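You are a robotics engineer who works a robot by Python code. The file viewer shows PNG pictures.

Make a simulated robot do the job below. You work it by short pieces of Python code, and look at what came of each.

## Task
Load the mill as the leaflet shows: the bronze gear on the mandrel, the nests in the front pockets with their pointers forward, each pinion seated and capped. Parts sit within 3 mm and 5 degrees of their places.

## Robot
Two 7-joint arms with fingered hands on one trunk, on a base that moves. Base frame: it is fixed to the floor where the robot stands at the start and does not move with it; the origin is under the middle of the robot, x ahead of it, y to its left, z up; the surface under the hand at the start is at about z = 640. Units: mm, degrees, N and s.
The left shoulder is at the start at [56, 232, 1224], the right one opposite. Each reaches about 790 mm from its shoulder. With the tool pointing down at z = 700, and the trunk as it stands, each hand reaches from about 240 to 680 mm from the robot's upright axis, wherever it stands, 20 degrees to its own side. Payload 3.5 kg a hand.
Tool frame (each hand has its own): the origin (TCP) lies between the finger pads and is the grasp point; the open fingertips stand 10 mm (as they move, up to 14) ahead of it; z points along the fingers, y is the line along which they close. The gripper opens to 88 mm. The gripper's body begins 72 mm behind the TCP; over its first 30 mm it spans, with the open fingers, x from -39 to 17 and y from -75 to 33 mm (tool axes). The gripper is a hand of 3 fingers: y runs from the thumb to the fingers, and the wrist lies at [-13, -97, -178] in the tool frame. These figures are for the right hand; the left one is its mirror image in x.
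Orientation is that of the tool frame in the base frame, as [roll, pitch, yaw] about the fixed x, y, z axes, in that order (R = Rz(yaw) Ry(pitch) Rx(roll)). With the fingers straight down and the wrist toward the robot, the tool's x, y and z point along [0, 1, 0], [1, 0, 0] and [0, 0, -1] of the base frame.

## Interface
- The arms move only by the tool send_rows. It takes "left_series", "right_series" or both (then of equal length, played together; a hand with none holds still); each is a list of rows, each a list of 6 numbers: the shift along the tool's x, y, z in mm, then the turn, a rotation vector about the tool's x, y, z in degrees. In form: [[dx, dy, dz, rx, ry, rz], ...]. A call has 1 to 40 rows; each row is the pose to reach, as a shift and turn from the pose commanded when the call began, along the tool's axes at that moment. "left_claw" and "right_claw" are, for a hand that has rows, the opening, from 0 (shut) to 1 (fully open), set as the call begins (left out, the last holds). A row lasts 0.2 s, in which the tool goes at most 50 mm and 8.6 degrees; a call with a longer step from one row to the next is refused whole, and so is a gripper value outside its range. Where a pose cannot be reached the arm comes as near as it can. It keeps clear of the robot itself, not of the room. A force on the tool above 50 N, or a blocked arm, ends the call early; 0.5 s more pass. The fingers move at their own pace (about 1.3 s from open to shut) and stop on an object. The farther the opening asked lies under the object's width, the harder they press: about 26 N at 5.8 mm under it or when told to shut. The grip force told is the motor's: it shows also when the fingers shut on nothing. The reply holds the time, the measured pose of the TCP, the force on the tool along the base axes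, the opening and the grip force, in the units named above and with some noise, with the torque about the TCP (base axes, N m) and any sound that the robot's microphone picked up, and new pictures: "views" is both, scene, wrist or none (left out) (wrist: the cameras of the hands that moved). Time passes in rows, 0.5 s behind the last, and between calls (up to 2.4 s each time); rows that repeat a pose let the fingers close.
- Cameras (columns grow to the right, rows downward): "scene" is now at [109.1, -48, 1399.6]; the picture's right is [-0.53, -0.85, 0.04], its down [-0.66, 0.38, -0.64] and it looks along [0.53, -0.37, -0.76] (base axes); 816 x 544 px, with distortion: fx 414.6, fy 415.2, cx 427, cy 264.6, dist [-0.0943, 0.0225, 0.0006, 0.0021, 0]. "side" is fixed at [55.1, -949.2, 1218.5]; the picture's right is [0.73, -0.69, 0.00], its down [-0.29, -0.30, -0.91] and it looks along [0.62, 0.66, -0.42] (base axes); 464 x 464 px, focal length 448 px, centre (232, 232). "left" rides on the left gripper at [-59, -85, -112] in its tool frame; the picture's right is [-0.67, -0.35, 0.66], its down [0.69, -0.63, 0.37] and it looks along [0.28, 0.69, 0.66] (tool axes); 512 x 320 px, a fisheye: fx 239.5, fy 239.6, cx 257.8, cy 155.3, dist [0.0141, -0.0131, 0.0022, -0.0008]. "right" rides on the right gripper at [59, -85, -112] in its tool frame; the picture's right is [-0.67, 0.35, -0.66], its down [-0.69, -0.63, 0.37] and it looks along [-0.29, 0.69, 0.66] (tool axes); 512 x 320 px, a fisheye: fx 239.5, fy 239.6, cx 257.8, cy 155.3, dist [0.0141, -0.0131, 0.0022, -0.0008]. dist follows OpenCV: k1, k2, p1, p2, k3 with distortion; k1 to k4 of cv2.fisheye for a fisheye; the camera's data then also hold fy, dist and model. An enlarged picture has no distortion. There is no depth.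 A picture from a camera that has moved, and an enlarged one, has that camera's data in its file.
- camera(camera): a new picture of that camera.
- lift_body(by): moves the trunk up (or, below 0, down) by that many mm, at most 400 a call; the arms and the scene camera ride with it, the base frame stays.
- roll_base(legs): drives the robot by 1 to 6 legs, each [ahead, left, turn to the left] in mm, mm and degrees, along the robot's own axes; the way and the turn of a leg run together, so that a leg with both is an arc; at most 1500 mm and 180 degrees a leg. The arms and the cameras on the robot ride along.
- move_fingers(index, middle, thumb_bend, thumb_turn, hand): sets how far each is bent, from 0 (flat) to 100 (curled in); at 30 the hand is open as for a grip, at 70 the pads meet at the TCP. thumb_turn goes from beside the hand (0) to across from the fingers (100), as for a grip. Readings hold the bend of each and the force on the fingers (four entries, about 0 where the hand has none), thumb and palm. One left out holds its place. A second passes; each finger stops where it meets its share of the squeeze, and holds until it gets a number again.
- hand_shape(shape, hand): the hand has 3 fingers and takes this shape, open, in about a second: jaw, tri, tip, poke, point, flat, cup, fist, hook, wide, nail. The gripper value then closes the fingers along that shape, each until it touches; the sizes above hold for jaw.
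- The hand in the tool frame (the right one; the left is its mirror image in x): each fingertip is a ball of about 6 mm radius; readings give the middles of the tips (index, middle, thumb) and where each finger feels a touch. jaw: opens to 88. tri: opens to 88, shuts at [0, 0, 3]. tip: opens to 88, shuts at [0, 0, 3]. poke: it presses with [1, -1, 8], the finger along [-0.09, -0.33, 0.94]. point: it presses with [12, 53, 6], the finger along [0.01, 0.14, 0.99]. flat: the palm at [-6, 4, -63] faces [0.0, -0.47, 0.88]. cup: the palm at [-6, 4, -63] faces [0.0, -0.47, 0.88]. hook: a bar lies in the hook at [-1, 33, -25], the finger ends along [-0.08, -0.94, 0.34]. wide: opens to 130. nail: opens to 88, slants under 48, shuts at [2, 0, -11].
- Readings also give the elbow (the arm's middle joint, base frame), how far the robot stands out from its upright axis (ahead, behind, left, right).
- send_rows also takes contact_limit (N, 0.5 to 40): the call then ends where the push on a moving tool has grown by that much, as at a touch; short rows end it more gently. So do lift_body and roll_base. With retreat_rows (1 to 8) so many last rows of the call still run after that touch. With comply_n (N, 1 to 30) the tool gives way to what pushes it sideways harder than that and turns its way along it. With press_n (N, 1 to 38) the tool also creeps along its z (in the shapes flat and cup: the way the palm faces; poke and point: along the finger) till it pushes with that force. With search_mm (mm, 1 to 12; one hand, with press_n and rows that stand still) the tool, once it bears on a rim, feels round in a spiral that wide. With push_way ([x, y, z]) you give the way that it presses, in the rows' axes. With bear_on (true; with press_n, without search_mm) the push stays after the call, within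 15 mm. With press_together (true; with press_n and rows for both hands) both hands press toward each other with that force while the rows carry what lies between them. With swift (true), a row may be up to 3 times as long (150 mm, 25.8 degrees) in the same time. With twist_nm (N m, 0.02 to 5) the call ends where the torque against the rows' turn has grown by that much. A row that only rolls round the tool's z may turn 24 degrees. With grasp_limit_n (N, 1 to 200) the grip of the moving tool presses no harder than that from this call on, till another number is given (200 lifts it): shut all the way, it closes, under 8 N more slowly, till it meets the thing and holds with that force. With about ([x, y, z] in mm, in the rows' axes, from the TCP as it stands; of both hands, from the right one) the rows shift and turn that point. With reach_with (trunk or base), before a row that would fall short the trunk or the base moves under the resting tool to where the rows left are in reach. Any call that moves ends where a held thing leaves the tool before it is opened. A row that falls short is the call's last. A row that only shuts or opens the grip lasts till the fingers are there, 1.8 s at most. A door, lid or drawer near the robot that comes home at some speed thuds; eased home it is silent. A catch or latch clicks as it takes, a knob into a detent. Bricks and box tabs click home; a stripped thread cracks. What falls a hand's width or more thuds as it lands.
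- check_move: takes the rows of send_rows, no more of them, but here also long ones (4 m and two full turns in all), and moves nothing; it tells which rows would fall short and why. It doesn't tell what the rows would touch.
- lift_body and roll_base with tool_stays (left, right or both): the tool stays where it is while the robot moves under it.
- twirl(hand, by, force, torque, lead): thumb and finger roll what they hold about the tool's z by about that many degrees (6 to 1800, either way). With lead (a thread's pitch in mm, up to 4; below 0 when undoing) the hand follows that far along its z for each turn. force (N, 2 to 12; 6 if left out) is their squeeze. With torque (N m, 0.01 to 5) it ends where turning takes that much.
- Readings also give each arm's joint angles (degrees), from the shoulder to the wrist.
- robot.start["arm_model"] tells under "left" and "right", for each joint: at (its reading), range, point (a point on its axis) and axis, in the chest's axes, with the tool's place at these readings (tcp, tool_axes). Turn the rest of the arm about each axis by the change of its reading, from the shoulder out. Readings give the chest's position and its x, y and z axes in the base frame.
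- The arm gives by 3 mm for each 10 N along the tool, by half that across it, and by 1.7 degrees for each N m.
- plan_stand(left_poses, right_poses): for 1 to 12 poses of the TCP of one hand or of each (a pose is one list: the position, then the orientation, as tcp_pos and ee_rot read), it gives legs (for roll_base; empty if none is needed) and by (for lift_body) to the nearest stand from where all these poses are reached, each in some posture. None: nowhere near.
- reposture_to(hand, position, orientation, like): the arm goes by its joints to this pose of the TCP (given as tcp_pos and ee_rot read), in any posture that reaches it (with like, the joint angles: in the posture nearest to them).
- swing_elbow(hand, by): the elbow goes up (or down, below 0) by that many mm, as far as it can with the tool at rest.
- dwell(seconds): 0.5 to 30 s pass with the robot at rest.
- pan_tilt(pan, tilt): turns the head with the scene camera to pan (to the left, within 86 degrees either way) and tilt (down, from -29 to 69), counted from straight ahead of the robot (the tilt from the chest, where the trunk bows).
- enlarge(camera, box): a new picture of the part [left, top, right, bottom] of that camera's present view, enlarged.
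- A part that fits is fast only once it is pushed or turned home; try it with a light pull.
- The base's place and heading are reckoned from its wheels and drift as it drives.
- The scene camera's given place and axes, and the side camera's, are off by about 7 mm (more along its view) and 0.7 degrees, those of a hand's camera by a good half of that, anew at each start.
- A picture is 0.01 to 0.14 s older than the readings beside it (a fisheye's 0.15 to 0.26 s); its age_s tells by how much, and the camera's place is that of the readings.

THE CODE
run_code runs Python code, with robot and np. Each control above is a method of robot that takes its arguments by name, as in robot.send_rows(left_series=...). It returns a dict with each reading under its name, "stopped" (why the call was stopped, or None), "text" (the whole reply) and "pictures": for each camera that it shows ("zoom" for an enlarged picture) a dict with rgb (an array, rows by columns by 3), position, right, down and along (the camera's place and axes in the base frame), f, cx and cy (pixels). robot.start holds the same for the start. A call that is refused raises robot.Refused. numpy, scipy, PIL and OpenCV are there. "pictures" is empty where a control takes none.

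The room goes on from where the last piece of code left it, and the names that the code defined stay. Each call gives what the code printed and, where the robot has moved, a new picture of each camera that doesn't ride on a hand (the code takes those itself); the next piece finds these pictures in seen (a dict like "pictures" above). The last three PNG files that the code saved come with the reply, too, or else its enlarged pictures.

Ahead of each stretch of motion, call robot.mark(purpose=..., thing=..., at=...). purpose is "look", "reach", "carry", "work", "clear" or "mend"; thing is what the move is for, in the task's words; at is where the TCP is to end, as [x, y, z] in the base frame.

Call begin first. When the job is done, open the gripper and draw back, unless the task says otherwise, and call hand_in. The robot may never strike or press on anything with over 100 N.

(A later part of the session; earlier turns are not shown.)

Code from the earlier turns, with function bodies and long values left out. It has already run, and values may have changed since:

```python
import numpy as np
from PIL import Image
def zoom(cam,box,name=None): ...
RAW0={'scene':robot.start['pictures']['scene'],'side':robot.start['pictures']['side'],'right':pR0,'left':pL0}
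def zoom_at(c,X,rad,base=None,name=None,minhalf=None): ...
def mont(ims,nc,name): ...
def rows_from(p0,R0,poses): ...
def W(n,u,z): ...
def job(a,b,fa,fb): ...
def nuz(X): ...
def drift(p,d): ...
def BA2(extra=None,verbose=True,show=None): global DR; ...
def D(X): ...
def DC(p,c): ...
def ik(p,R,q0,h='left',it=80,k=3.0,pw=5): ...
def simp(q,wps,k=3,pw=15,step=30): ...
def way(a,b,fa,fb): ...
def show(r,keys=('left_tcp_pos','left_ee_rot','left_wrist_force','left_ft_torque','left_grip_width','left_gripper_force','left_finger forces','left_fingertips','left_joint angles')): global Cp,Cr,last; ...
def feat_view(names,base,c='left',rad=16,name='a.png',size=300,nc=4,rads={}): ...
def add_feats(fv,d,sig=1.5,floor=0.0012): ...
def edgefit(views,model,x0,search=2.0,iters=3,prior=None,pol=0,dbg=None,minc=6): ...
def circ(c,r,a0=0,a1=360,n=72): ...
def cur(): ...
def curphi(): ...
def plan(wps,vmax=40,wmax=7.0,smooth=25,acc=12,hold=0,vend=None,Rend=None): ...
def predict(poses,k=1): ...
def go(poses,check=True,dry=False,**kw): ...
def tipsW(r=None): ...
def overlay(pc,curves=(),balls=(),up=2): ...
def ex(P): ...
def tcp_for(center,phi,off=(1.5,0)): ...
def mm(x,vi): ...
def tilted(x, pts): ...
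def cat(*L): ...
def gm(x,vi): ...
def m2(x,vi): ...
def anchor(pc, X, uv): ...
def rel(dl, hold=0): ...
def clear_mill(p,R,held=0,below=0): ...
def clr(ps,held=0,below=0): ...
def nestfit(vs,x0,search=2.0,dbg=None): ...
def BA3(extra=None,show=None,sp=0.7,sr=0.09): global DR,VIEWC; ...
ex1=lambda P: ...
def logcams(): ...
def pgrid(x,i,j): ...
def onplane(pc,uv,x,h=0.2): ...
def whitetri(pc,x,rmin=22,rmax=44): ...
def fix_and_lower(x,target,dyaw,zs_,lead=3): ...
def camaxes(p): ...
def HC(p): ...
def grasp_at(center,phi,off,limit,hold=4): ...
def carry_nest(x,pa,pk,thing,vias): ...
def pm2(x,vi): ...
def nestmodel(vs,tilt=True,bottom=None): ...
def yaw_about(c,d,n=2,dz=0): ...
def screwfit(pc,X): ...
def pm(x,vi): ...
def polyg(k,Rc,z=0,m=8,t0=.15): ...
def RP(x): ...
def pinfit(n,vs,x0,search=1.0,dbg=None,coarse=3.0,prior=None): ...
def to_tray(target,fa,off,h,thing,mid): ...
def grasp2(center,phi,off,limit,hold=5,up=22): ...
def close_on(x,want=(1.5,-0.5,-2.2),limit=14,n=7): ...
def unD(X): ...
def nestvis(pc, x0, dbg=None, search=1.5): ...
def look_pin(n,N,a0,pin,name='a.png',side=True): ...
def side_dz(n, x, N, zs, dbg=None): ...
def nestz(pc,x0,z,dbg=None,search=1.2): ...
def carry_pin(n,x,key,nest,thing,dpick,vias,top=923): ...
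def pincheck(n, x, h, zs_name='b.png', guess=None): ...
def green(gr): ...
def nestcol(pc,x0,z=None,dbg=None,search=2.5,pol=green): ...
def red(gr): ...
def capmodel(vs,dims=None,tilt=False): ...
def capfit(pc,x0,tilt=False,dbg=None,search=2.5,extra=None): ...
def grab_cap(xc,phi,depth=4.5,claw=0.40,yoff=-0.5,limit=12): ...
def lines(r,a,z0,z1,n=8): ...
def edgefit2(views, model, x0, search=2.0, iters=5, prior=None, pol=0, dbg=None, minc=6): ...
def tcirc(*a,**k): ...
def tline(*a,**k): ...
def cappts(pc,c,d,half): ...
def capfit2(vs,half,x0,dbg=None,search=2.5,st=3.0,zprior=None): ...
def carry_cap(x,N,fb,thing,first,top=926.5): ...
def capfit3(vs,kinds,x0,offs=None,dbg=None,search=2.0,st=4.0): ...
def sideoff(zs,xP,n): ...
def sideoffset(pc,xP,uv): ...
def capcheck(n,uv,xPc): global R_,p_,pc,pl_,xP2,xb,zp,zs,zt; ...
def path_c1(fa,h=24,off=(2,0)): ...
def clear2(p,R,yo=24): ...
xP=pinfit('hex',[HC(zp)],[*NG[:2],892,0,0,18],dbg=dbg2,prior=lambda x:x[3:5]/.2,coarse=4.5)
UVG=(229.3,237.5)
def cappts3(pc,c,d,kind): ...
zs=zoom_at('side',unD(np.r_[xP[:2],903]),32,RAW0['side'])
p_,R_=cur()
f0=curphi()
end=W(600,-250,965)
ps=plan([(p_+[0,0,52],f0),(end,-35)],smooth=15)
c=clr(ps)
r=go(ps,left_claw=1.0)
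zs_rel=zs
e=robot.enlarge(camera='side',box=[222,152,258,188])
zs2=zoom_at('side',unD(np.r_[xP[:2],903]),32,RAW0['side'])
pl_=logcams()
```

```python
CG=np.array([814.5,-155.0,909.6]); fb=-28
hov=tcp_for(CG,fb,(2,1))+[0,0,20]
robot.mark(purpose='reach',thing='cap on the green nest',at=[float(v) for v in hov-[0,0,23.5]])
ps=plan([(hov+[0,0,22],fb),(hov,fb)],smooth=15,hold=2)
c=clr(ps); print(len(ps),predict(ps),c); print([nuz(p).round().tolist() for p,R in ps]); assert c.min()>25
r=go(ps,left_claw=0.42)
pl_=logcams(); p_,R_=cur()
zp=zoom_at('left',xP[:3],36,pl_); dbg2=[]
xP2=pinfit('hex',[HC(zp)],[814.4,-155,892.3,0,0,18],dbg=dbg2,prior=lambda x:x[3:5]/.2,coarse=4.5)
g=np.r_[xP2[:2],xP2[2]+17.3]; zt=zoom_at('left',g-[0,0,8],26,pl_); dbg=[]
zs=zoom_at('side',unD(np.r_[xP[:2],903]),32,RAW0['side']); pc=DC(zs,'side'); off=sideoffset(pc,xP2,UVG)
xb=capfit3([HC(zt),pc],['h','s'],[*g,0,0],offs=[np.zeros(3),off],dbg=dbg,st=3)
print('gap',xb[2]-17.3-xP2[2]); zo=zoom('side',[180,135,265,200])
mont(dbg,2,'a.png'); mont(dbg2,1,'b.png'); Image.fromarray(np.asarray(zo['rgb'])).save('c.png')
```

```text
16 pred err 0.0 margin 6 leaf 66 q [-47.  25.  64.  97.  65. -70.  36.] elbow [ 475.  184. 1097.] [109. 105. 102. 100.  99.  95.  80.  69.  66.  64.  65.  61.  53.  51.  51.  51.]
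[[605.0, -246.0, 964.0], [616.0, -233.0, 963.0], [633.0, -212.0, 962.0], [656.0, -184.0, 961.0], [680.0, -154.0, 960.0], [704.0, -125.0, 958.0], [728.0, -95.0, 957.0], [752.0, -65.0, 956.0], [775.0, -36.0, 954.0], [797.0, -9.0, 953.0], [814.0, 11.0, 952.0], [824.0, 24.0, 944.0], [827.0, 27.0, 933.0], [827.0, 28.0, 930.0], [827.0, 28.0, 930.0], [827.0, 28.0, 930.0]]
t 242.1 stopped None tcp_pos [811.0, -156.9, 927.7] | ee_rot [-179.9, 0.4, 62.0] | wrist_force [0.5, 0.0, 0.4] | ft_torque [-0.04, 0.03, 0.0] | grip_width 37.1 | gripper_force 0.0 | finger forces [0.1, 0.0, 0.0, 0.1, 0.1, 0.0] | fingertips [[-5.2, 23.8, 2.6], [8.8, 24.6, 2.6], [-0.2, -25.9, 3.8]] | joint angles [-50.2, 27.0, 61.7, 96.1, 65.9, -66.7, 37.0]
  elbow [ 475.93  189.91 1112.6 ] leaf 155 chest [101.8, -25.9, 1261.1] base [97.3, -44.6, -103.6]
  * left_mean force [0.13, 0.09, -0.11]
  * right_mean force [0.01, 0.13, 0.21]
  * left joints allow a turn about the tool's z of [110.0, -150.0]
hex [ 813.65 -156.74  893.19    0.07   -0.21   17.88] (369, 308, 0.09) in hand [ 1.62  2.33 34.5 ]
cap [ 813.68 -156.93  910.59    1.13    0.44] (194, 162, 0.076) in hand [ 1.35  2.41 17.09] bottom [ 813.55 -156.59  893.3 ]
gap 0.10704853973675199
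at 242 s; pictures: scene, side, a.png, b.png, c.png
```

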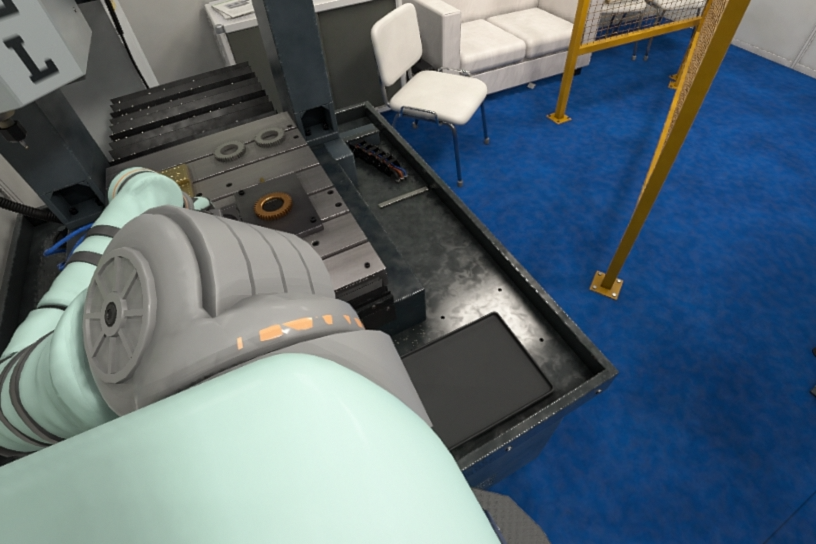

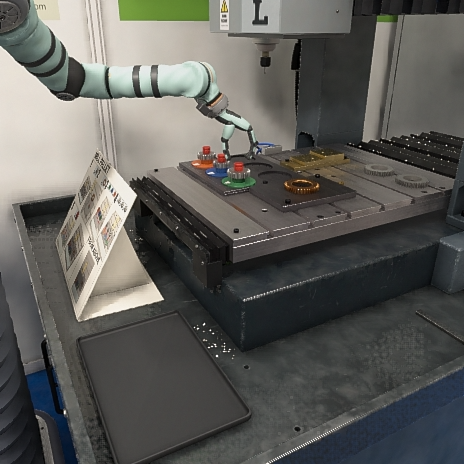

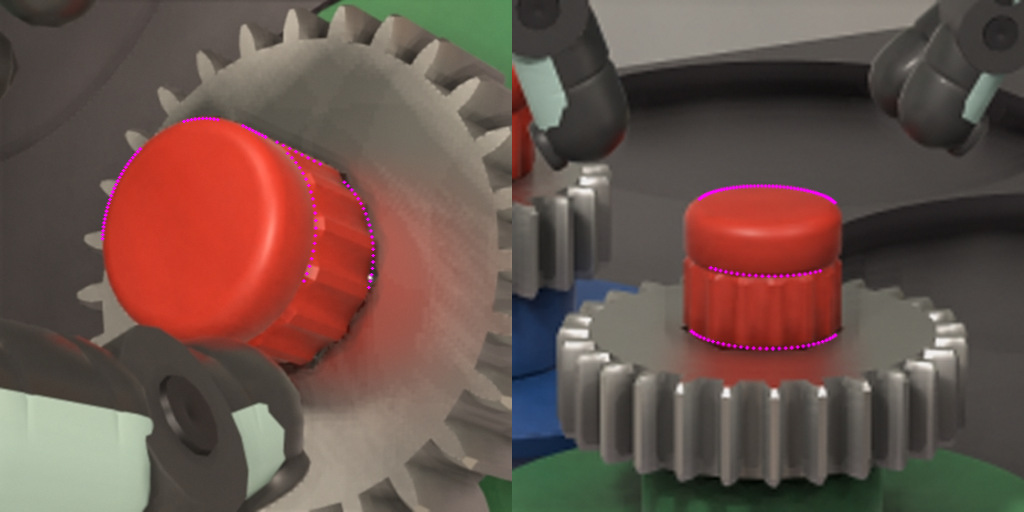

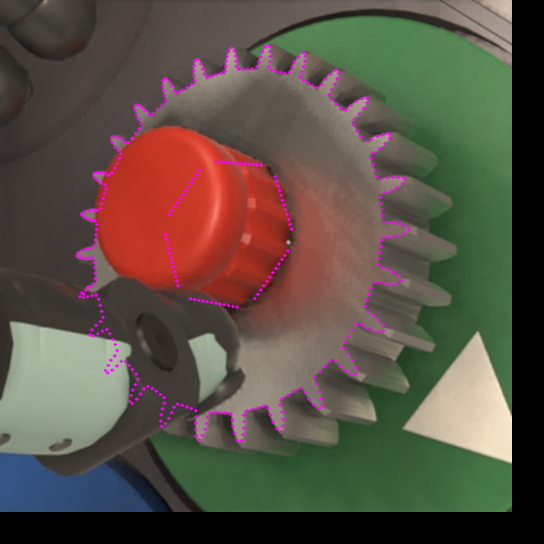

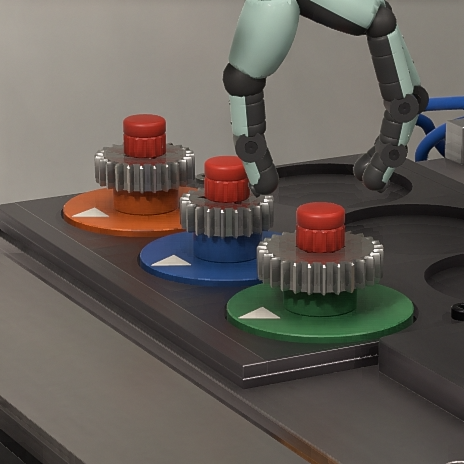

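```python
phi=curphi()
tg_=tcp_for([*xb[:2],xb[2]-3.5],phi,(2.0,1.0)); p_,_=cur()
ps=plan([(np.r_[tg_[:2],p_[2]-6],phi),(tg_,phi)],vmax=10,acc=3,smooth=4)
r=go(ps,contact_limit=3)
cin=np.array([2,1,-3.5]); capcheck('hex',UVG,xP)
inh=R_.T@(xb[:3]-p_); print(inh)
assert not r['stopped']
d=inh-[2,1,-3.3]
r=robot.send_rows(left_series=[[float(d[0]),float(d[1]),float(d[2]),0,0,0]]*6,left_claw=0.0,grasp_limit_n=12); show(r)
p_,R_=cur(); robot.mark(purpose='work',thing='cap on the green nest (push home, light pull)',at=[float(v) for v in p_])
r=robot.send_rows(left_series=[[0,0,0,0,0,0]]*6,press_n=10); show(r)
capcheck('hex',UVG,xP)
```

```text
t 243.6 stopped None tcp_pos [811.9, -159.8, 906.6] | ee_rot [-180.0, 0.0, 62.0] | wrist_force [0.0, -0.3, 1.0] | ft_torque [0.02, 0.0, 0.03] | grip_width 37.1 | gripper_force 0.0 | finger forces [0.0, 0.1, 0.0, 0.0, 0.0, 0.0] | fingertips [[-5.2, 23.8, 2.6], [8.8, 24.6, 2.6], [-0.2, -25.9, 3.8]] | joint angles [-48.1, 26.4, 60.2, 93.7, 63.0, -64.3, 35.4]
  elbow [ 478.94  178.49 1100.  ] leaf 142 chest [101.8, -25.9, 1261.1] base [97.3, -44.6, -103.6]
  * left joints allow a turn about the tool's z of [100.0, -150.0]
hex [ 814.5  -157.13  890.16    0.03   -0.08   17.88] (300, 239, 0.081) in hand [ 3.57  1.04 16.44]
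cap [ 814.6  -157.46  907.6     1.21    0.64] (193, 165, 0.076) in hand [ 3.33  1.29 -1.  ] bottom [ 814.41 -157.09  890.3 ]
gap 0.1370644022073293
[ 3.33  1.29 -1.  ]
t 245.3 stopped None tcp_pos [812.8, -156.3, 904.3] | ee_rot [-180.0, 0.0, 62.1] | wrist_force [-2.0, -0.4, 0.0] | ft_torque [0.0, 0.01, 0.01] | grip_width 17.5 | gripper_force 12.0 | finger forces [5.9, 3.9, 0.0, 0.0, 10.2, 0.0] | fingertips [[-5.4, 12.3, 3.2], [10.1, 13.6, 2.5], [-0.3, -13.8, 1.9]] | joint angles [-48.0, 26.2, 60.1, 93.3, 62.9, -63.8, 34.8]
  elbow [ 475.36  180.24 1098.6 ] leaf 140 chest [101.8, -25.9, 1261.1] base [97.3, -44.6, -103.6]
  * left_mean force [0.02, 0.08, 0.11]
  * left_touch [[-2.8, 10.6, 2.3], [8.6, 9.9, 2.5], [-0.7, -9.9, 2.1]]
  * right_mean force [0.04, -0.01, 0.14]
  * left joints allow a turn about the tool's z of [100.0, -150.0]
t 246.6 stopped None tcp_pos [811.8, -157.9, 903.3] | ee_rot [179.7, 0.0, 62.1] | wrist_force [0.4, 1.3, 8.9] | ft_torque [0.01, -0.01, 0.02] | grip_width 16.7 | gripper_force 11.4 | finger forces [6.3, 5.3, 0.0, 0.1, 11.5, 0.0] | fingertips [[-5.5, 11.7, 2.8], [10.1, 13.6, 2.5], [-0.3, -13.8, 1.9]] | joint angles [-47.6, 26.1, 59.9, 92.8, 62.2, -63.0, 34.4]
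  elbow [ 476.44  181.82 1097.8 ] leaf 138 chest [100.7, -25.5, 1260.5] base [97.3, -44.6, -103.6]
  * left_mean force [-0.33, 0.62, 6.78]
  * left_touch [[-2.2, 8.9, 3.2], [8.6, 9.6, 2.7], [1.2, -10.1, 2.3]]
  * right_mean force [0.0, -0.03, -0.19]
  * left joints allow a turn about the tool's z of [100.0, -150.0]
hex [ 814.78 -156.33  891.22   -0.36    2.05   23.06] (296, 193, 0.172) in hand [ 2.79  1.84 12.09]
cap [ 815.74 -156.07  908.41    1.12   -0.61] (172, 124, 0.097) in hand [ 3.46  2.65 -5.09] bottom [ 815.92 -155.74  891.11]
gap -0.10999016930816197
at 247 s; pictures: scene, side, a.png, c.png
```

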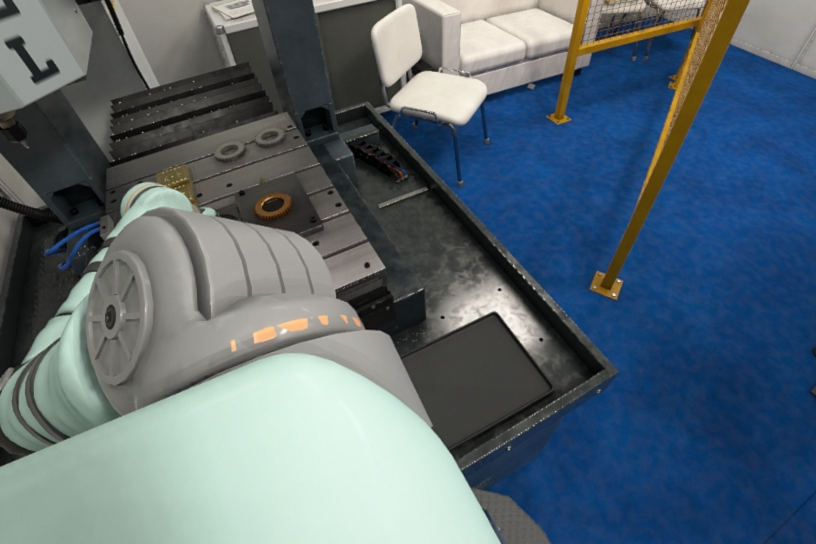

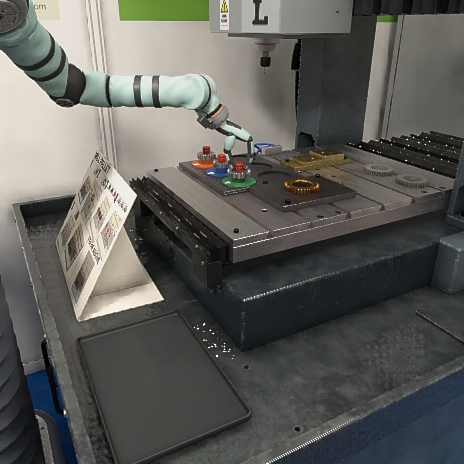

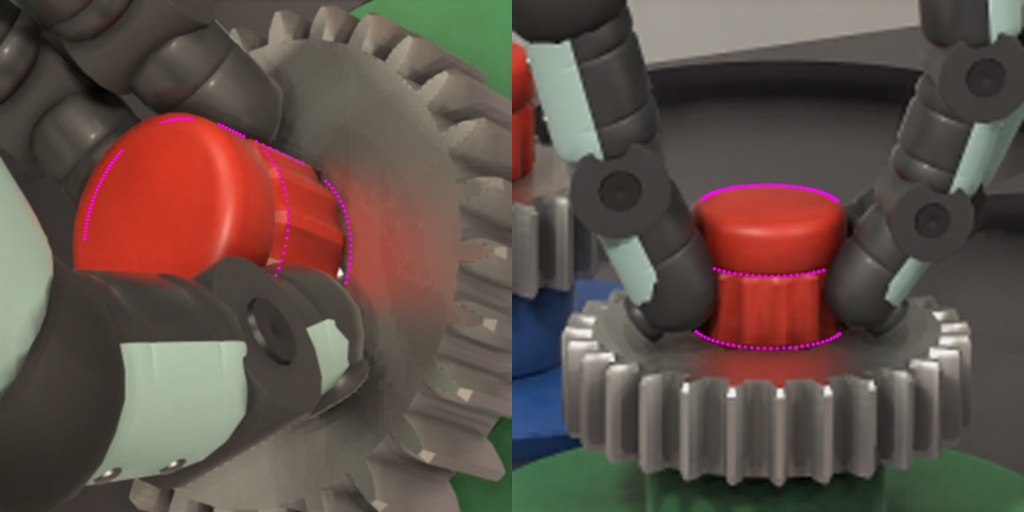

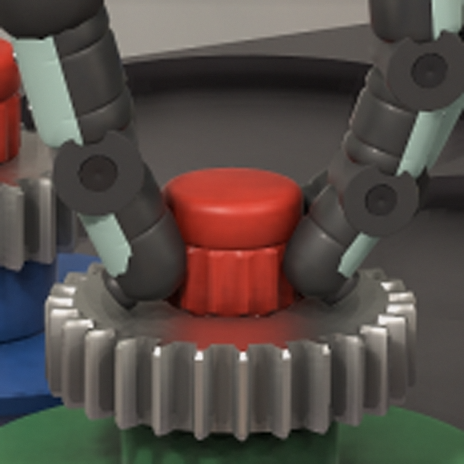

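```python
zs_push=zs
r=robot.send_rows(left_series=[[0,0,-z,0,0,0] for z in (2,3.5,4.5,5.2,5.2,5.2,5.2)]); show(r)
zs=zoom_at('side',unD(np.r_[xP[:2],903]),32,RAW0['side']); zo=zoom('side',[180,135,265,200])
Image.fromarray(np.hstack([np.asarray(zs_push['rgb']),np.asarray(zs['rgb'])])).resize((1856,928),Image.LANCZOS).save('b.png'); Image.fromarray(np.asarray(zo['rgb'])).save('c.png')
```

```text
t 248.1 stopped None tcp_pos [813.6, -156.7, 904.8] | ee_rot [179.9, 0.0, 62.0] | wrist_force [-0.7, -0.4, 1.2] | ft_torque [-0.01, 0.03, -0.03] | grip_width 16.5 | gripper_force 11.7 | finger forces [6.4, 4.5, 0.0, 0.0, 10.2, 0.0] | fingertips [[-5.5, 11.7, 2.8], [10.1, 13.6, 2.5], [-0.3, -13.8, 1.9]] | joint angles [-48.0, 26.1, 60.0, 93.2, 62.7, -63.3, 34.6]
  elbow [ 473.68  182.22 1100.1 ] leaf 139 chest [101.7, -25.7, 1260.2] base [97.3, -44.6, -103.6]
  * left_mean force [-0.74, -0.78, 1.26]
  * left_touch [[-2.9, 10.3, 3.2], [8.7, 9.7, 2.6], [1.2, -9.9, 2.6]]
  * right_mean force [-0.04, -0.12, 0.09]
  * left joints allow a turn about the tool's z of [100.0, -150.0]
at 248 s; pictures: scene, side, b.png, c.png
```

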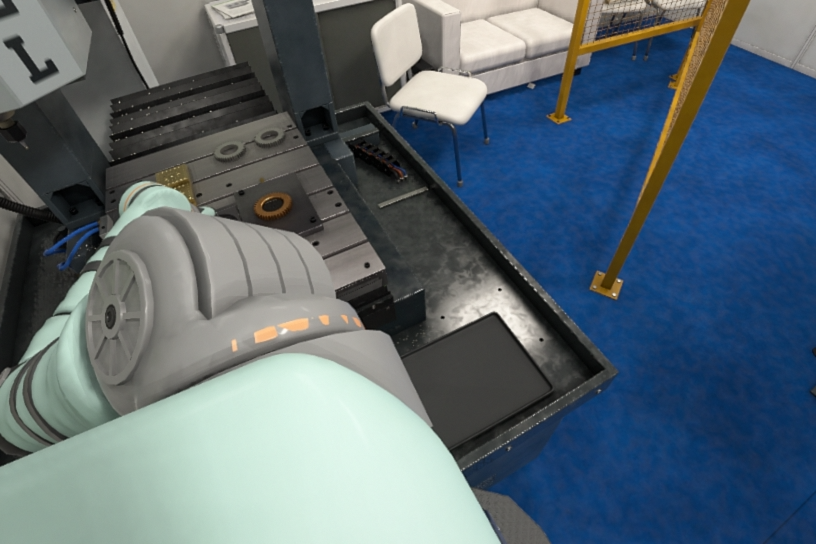

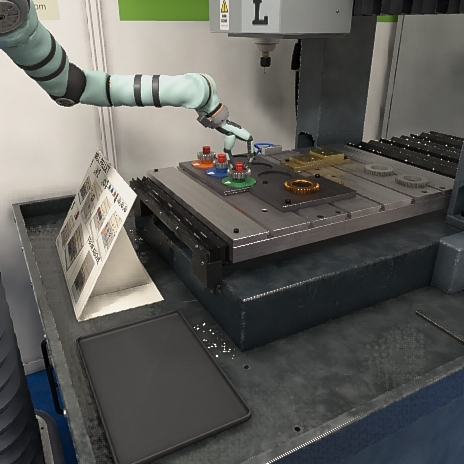

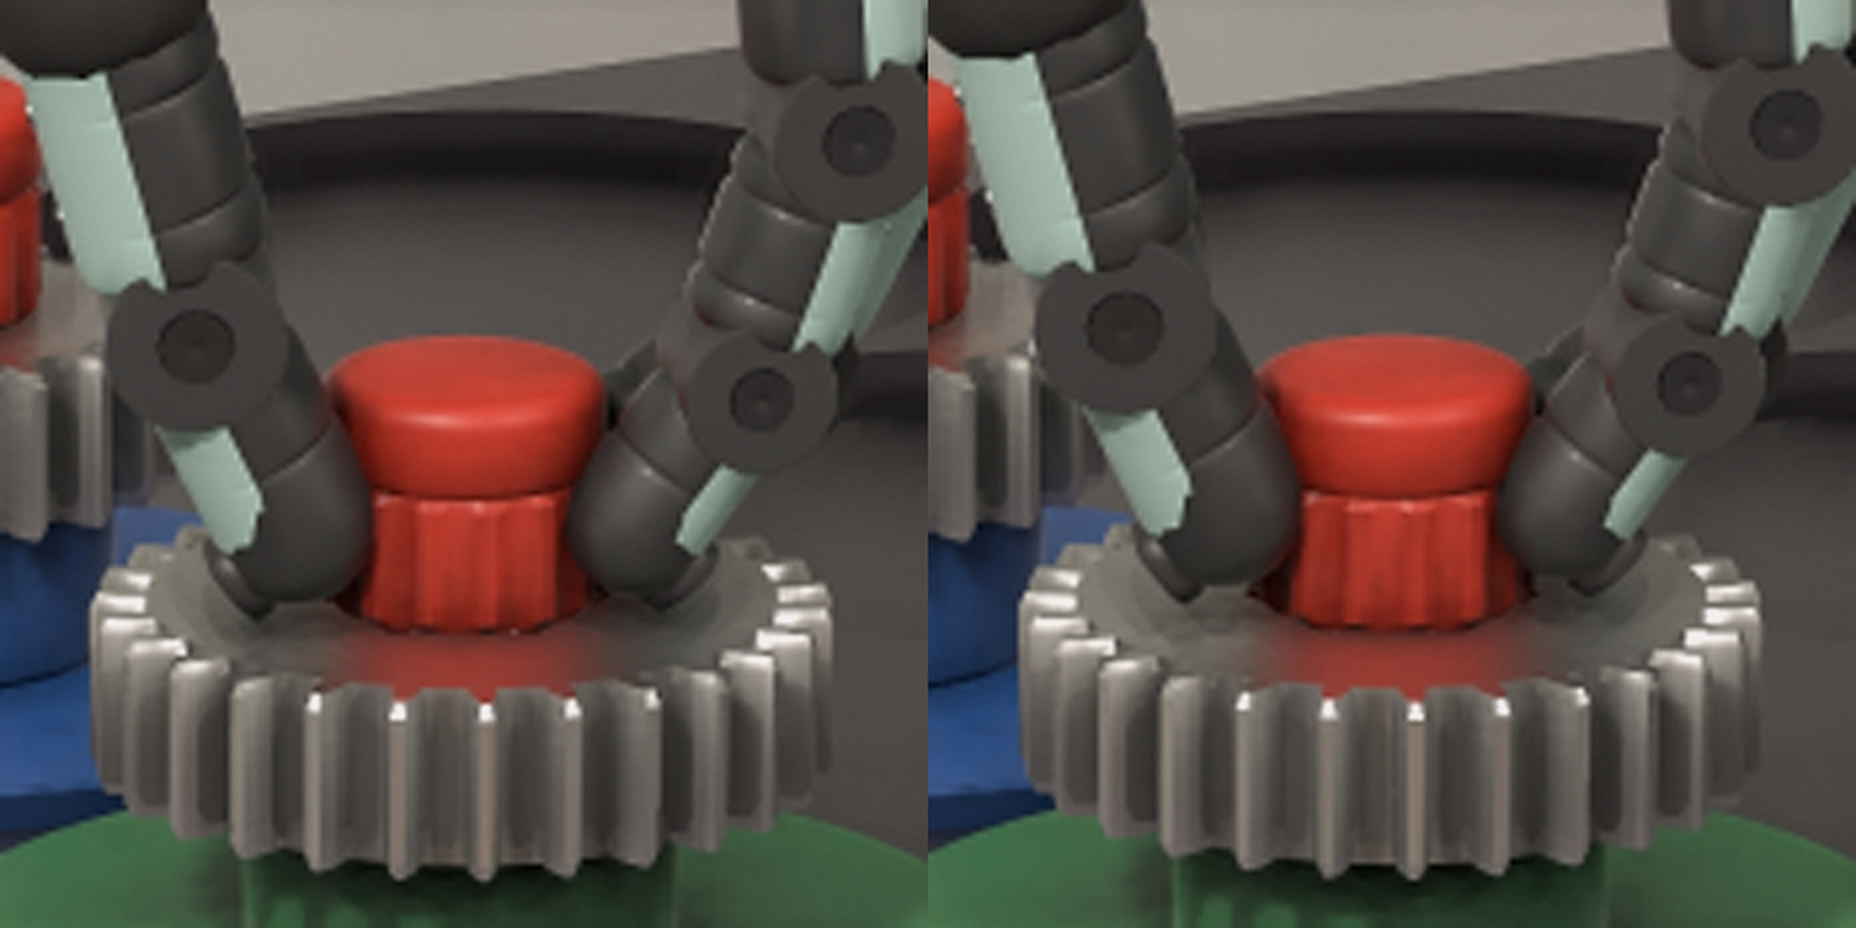

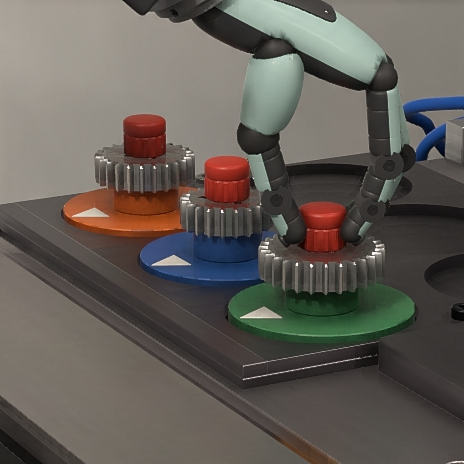

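```python
zs_0=zs
r=robot.send_rows(left_series=[[0,0,-z,0,0,0] for z in (1.2,2.2,2.8,2.8,2.8,2.8)]); show(r)
zs=zoom_at('side',unD(np.r_[xP[:2],903]),32,RAW0['side']); zo=zoom('side',[180,135,265,200])
Image.fromarray(np.hstack([np.asarray(zs_0['rgb']),np.asarray(zs['rgb'])])).resize((1856,928),Image.LANCZOS).save('b.png'); Image.fromarray(np.asarray(zo['rgb'])).save('c.png')
```

```text
t 249.9 stopped None tcp_pos [812.3, -157.4, 904.5] | ee_rot [-180.0, 0.0, 62.1] | wrist_force [-0.3, 0.5, -1.0] | ft_torque [0.04, -0.01, 0.01] | grip_width 15.5 | gripper_force 11.5 | finger forces [6.0, 4.8, 0.1, 0.0, 9.5, 0.0] | fingertips [[-5.5, 11.7, 2.8], [8.9, 14.1, 2.7], [-0.3, -13.8, 1.9]] | joint angles [-48.1, 26.2, 60.0, 93.5, 62.8, -63.6, 35.0]
  elbow [ 475.62  184.51 1099.3 ] leaf 141 chest [101.9, -24.5, 1261.9] base [97.3, -44.6, -103.6]
  * left_mean force [-0.23, 0.4, -0.24]
  * left_touch [[-2.8, 9.5, 2.2], [6.8, 10.8, 2.7], [0.5, -9.7, 1.5]]
  * right_mean force [0.05, 0.02, -0.15]
  * left joints allow a turn about the tool's z of [100.0, -150.0]
at 250 s; pictures: scene, side, b.png, c.png
```

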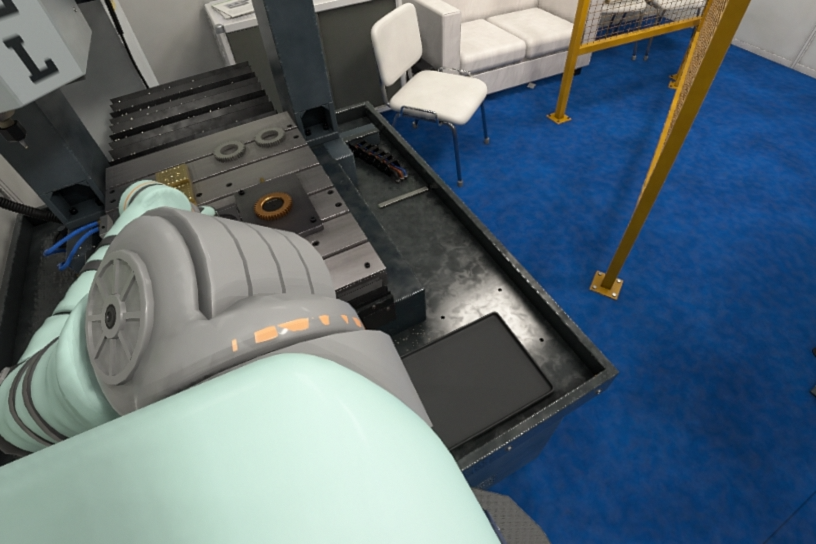

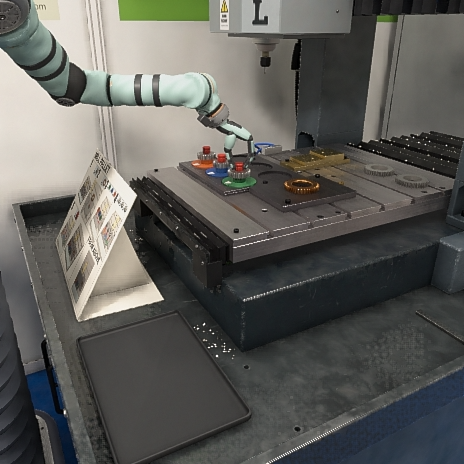

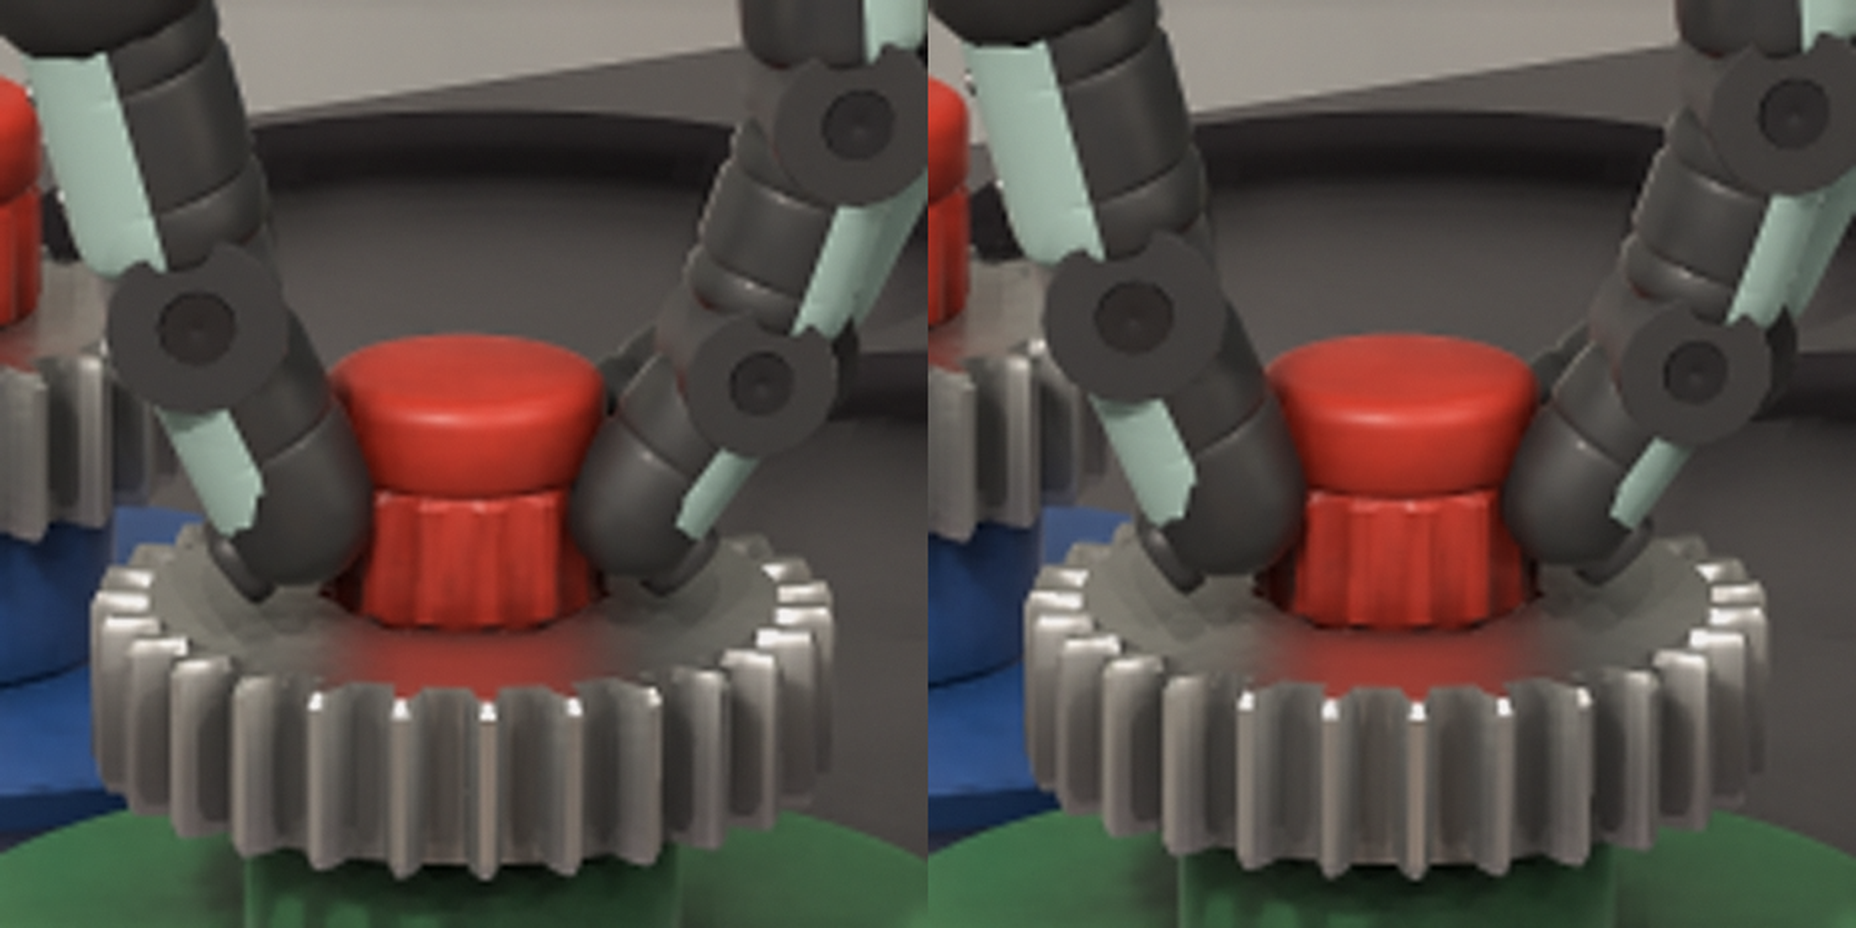

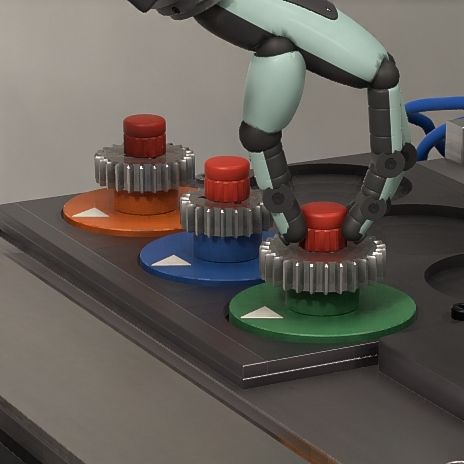

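```python
zs_0=zs
e1=np.array([0.72,-0.69,0]); 
r=go(rel([[*(-e1[:2]*.5),1.0],[*(-e1[:2]*.9),2.0],[*(-e1[:2]*.9),2.5]],hold=3))
zs=zoom_at('side',unD(np.r_[xP[:2],903]),32,RAW0['side']); zo=zoom('side',[180,135,265,200])
Image.fromarray(np.hstack([np.asarray(zs_0['rgb']),np.asarray(zs['rgb'])])).resize((1856,928),Image.LANCZOS).save('b.png'); Image.fromarray(np.asarray(zo['rgb'])).save('c.png')
```

```text
t 251.3 stopped None tcp_pos [812.8, -156.4, 908.1] | ee_rot [-180.0, 0.0, 62.1] | wrist_force [-0.1, -0.4, -4.0] | ft_torque [0.02, -0.01, 0.02] | grip_width 15.4 | gripper_force 12.2 | finger forces [6.1, 4.8, 0.0, 0.0, 9.6, 0.0] | fingertips [[-5.5, 11.7, 2.8], [9.6, 14.4, 2.7], [-0.3, -13.8, 1.9]] | joint angles [-48.5, 26.2, 60.2, 93.9, 63.2, -63.9, 35.2]
  elbow [ 473.01  185.14 1103.1 ] leaf 143 chest [102.2, -24.5, 1261.9] base [97.3, -44.6, -103.6]
  * left_mean force [0.04, 0.38, -3.29]
  * left_touch [[-2.8, 9.9, 3.4], [8.6, 11.7, 4.0], [0.1, -10.5, 2.6]]
  * right_mean force [-0.03, -0.01, -0.05]
  * left joints allow a turn about the tool's z of [110.0, -150.0]
at 251 s; pictures: scene, side, b.png, c.png
```

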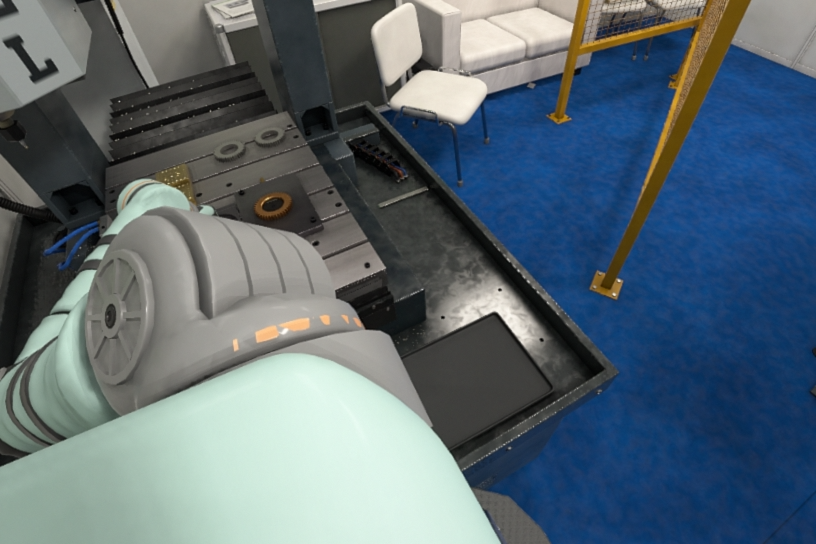

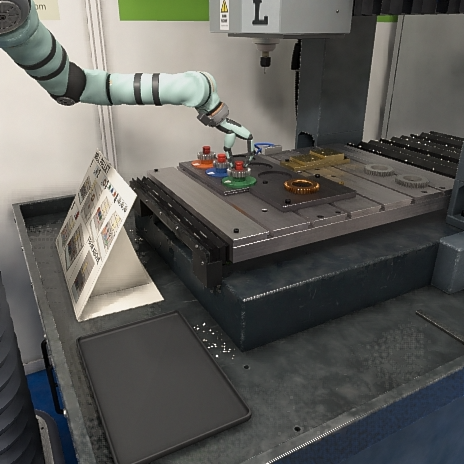

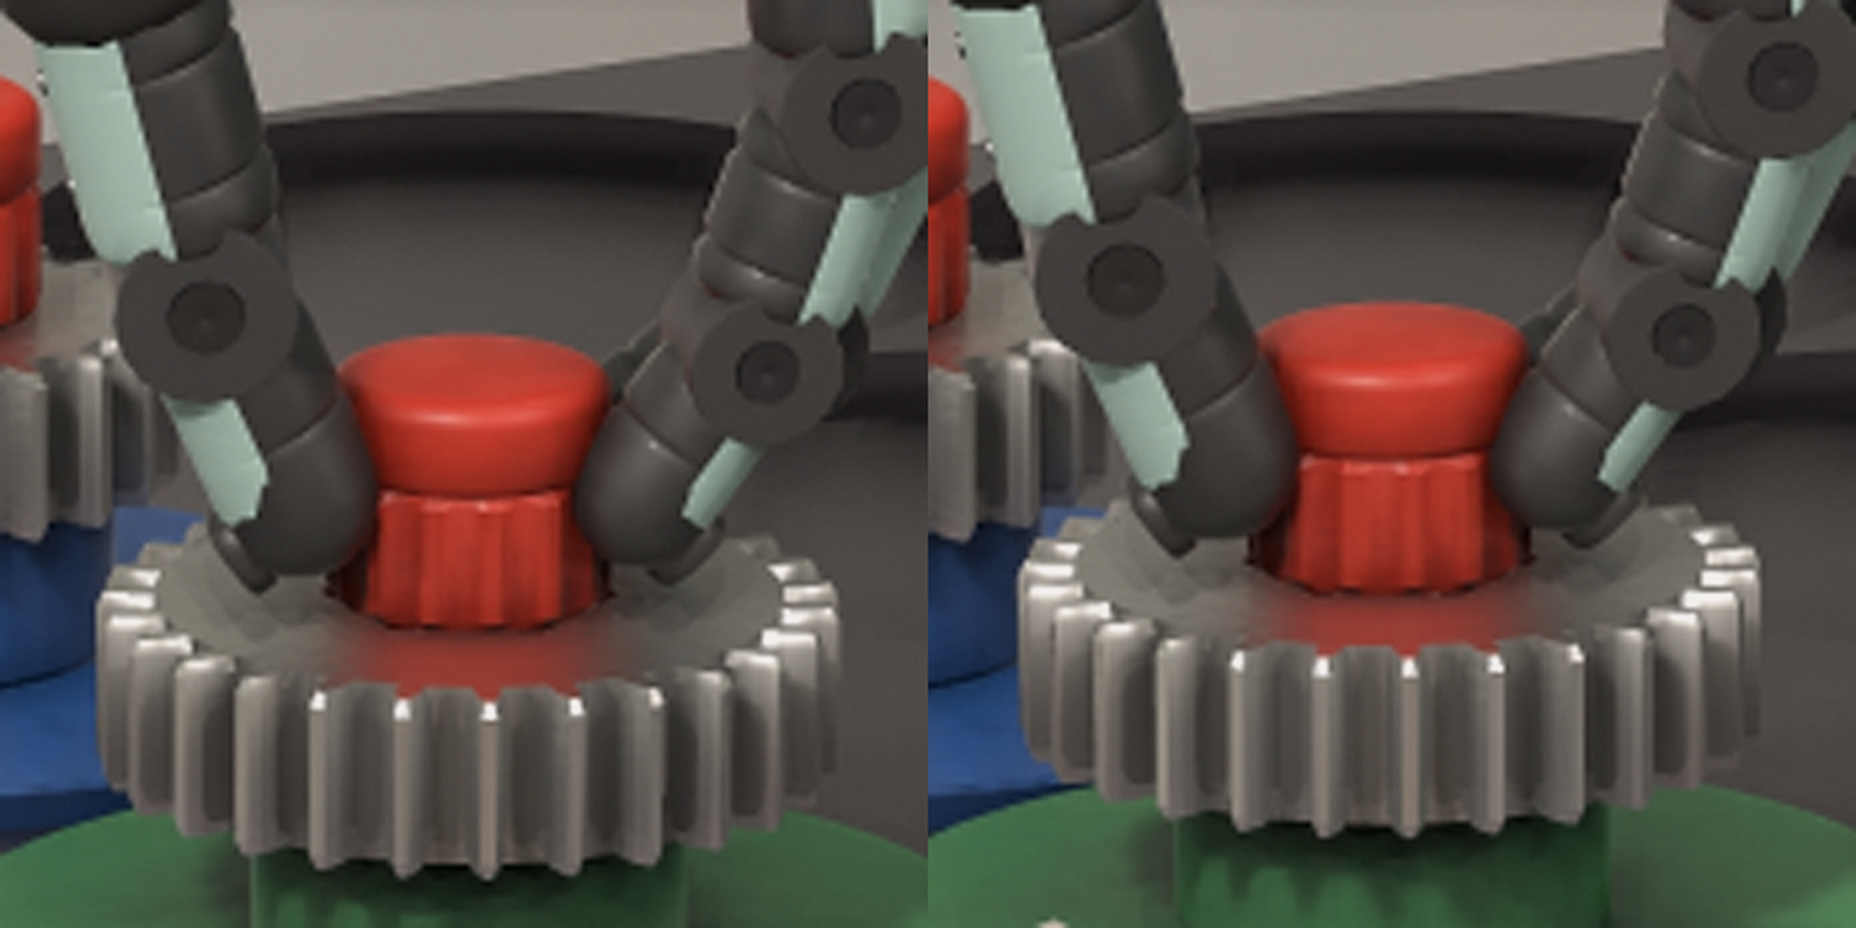

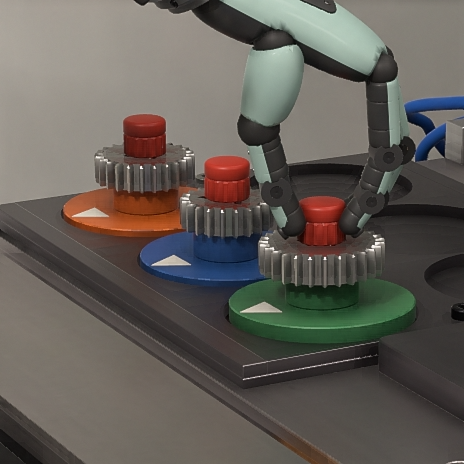

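```python
p_,R_=cur(); robot.mark(purpose='carry',thing='green nest back down in its pocket',at=[float(v) for v in p_-[0,0,3.5]])
zs_0=zs
r=go(rel([[*(-e1[:2]*.15),-1.2],[*(-e1[:2]*.3),-2.6],[*(-e1[:2]*.3),-3.8],[*(-e1[:2]*.3),-4.6]],hold=2),contact_limit=7)
zs=zoom_at('side',unD(np.r_[xP[:2],903]),32,RAW0['side']); zo=zoom('side',[180,135,265,200])
Image.fromarray(np.hstack([np.asarray(zs_rel['rgb']),np.asarray(zs['rgb'])])).resize((1856,928),Image.LANCZOS).save('b.png'); Image.fromarray(np.asarray(zo['rgb'])).save('c.png')
```

```text
t 253.2 stopped None tcp_pos [812.0, -156.8, 904.4] | ee_rot [179.9, 0.0, 62.0] | wrist_force [-0.8, 0.1, 1.1] | ft_torque [0.0, -0.02, 0.02] | grip_width 15.6 | gripper_force 12.4 | finger forces [5.7, 5.9, 0.0, 0.1, 10.2, 0.0] | fingertips [[-5.5, 11.7, 2.8], [9.6, 14.4, 2.7], [-0.3, -13.8, 1.9]] | joint angles [-48.2, 26.0, 59.9, 93.5, 62.7, -63.4, 34.8]
  elbow [ 475.18  184.2  1099.6 ] leaf 141 chest [101.5, -24.4, 1261.9] base [97.3, -44.6, -103.6]
  * left_mean force [0.53, 0.33, -0.54]
  * left_touch [[-3.0, 9.5, 2.8], [7.7, 10.6, 3.5], [1.1, -9.9, 1.7]]
  * right_mean force [-0.13, 0.12, -0.24]
  * left joints allow a turn about the tool's z of [100.0, -150.0]
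at 253 s; pictures: scene, side, b.png, c.png
```

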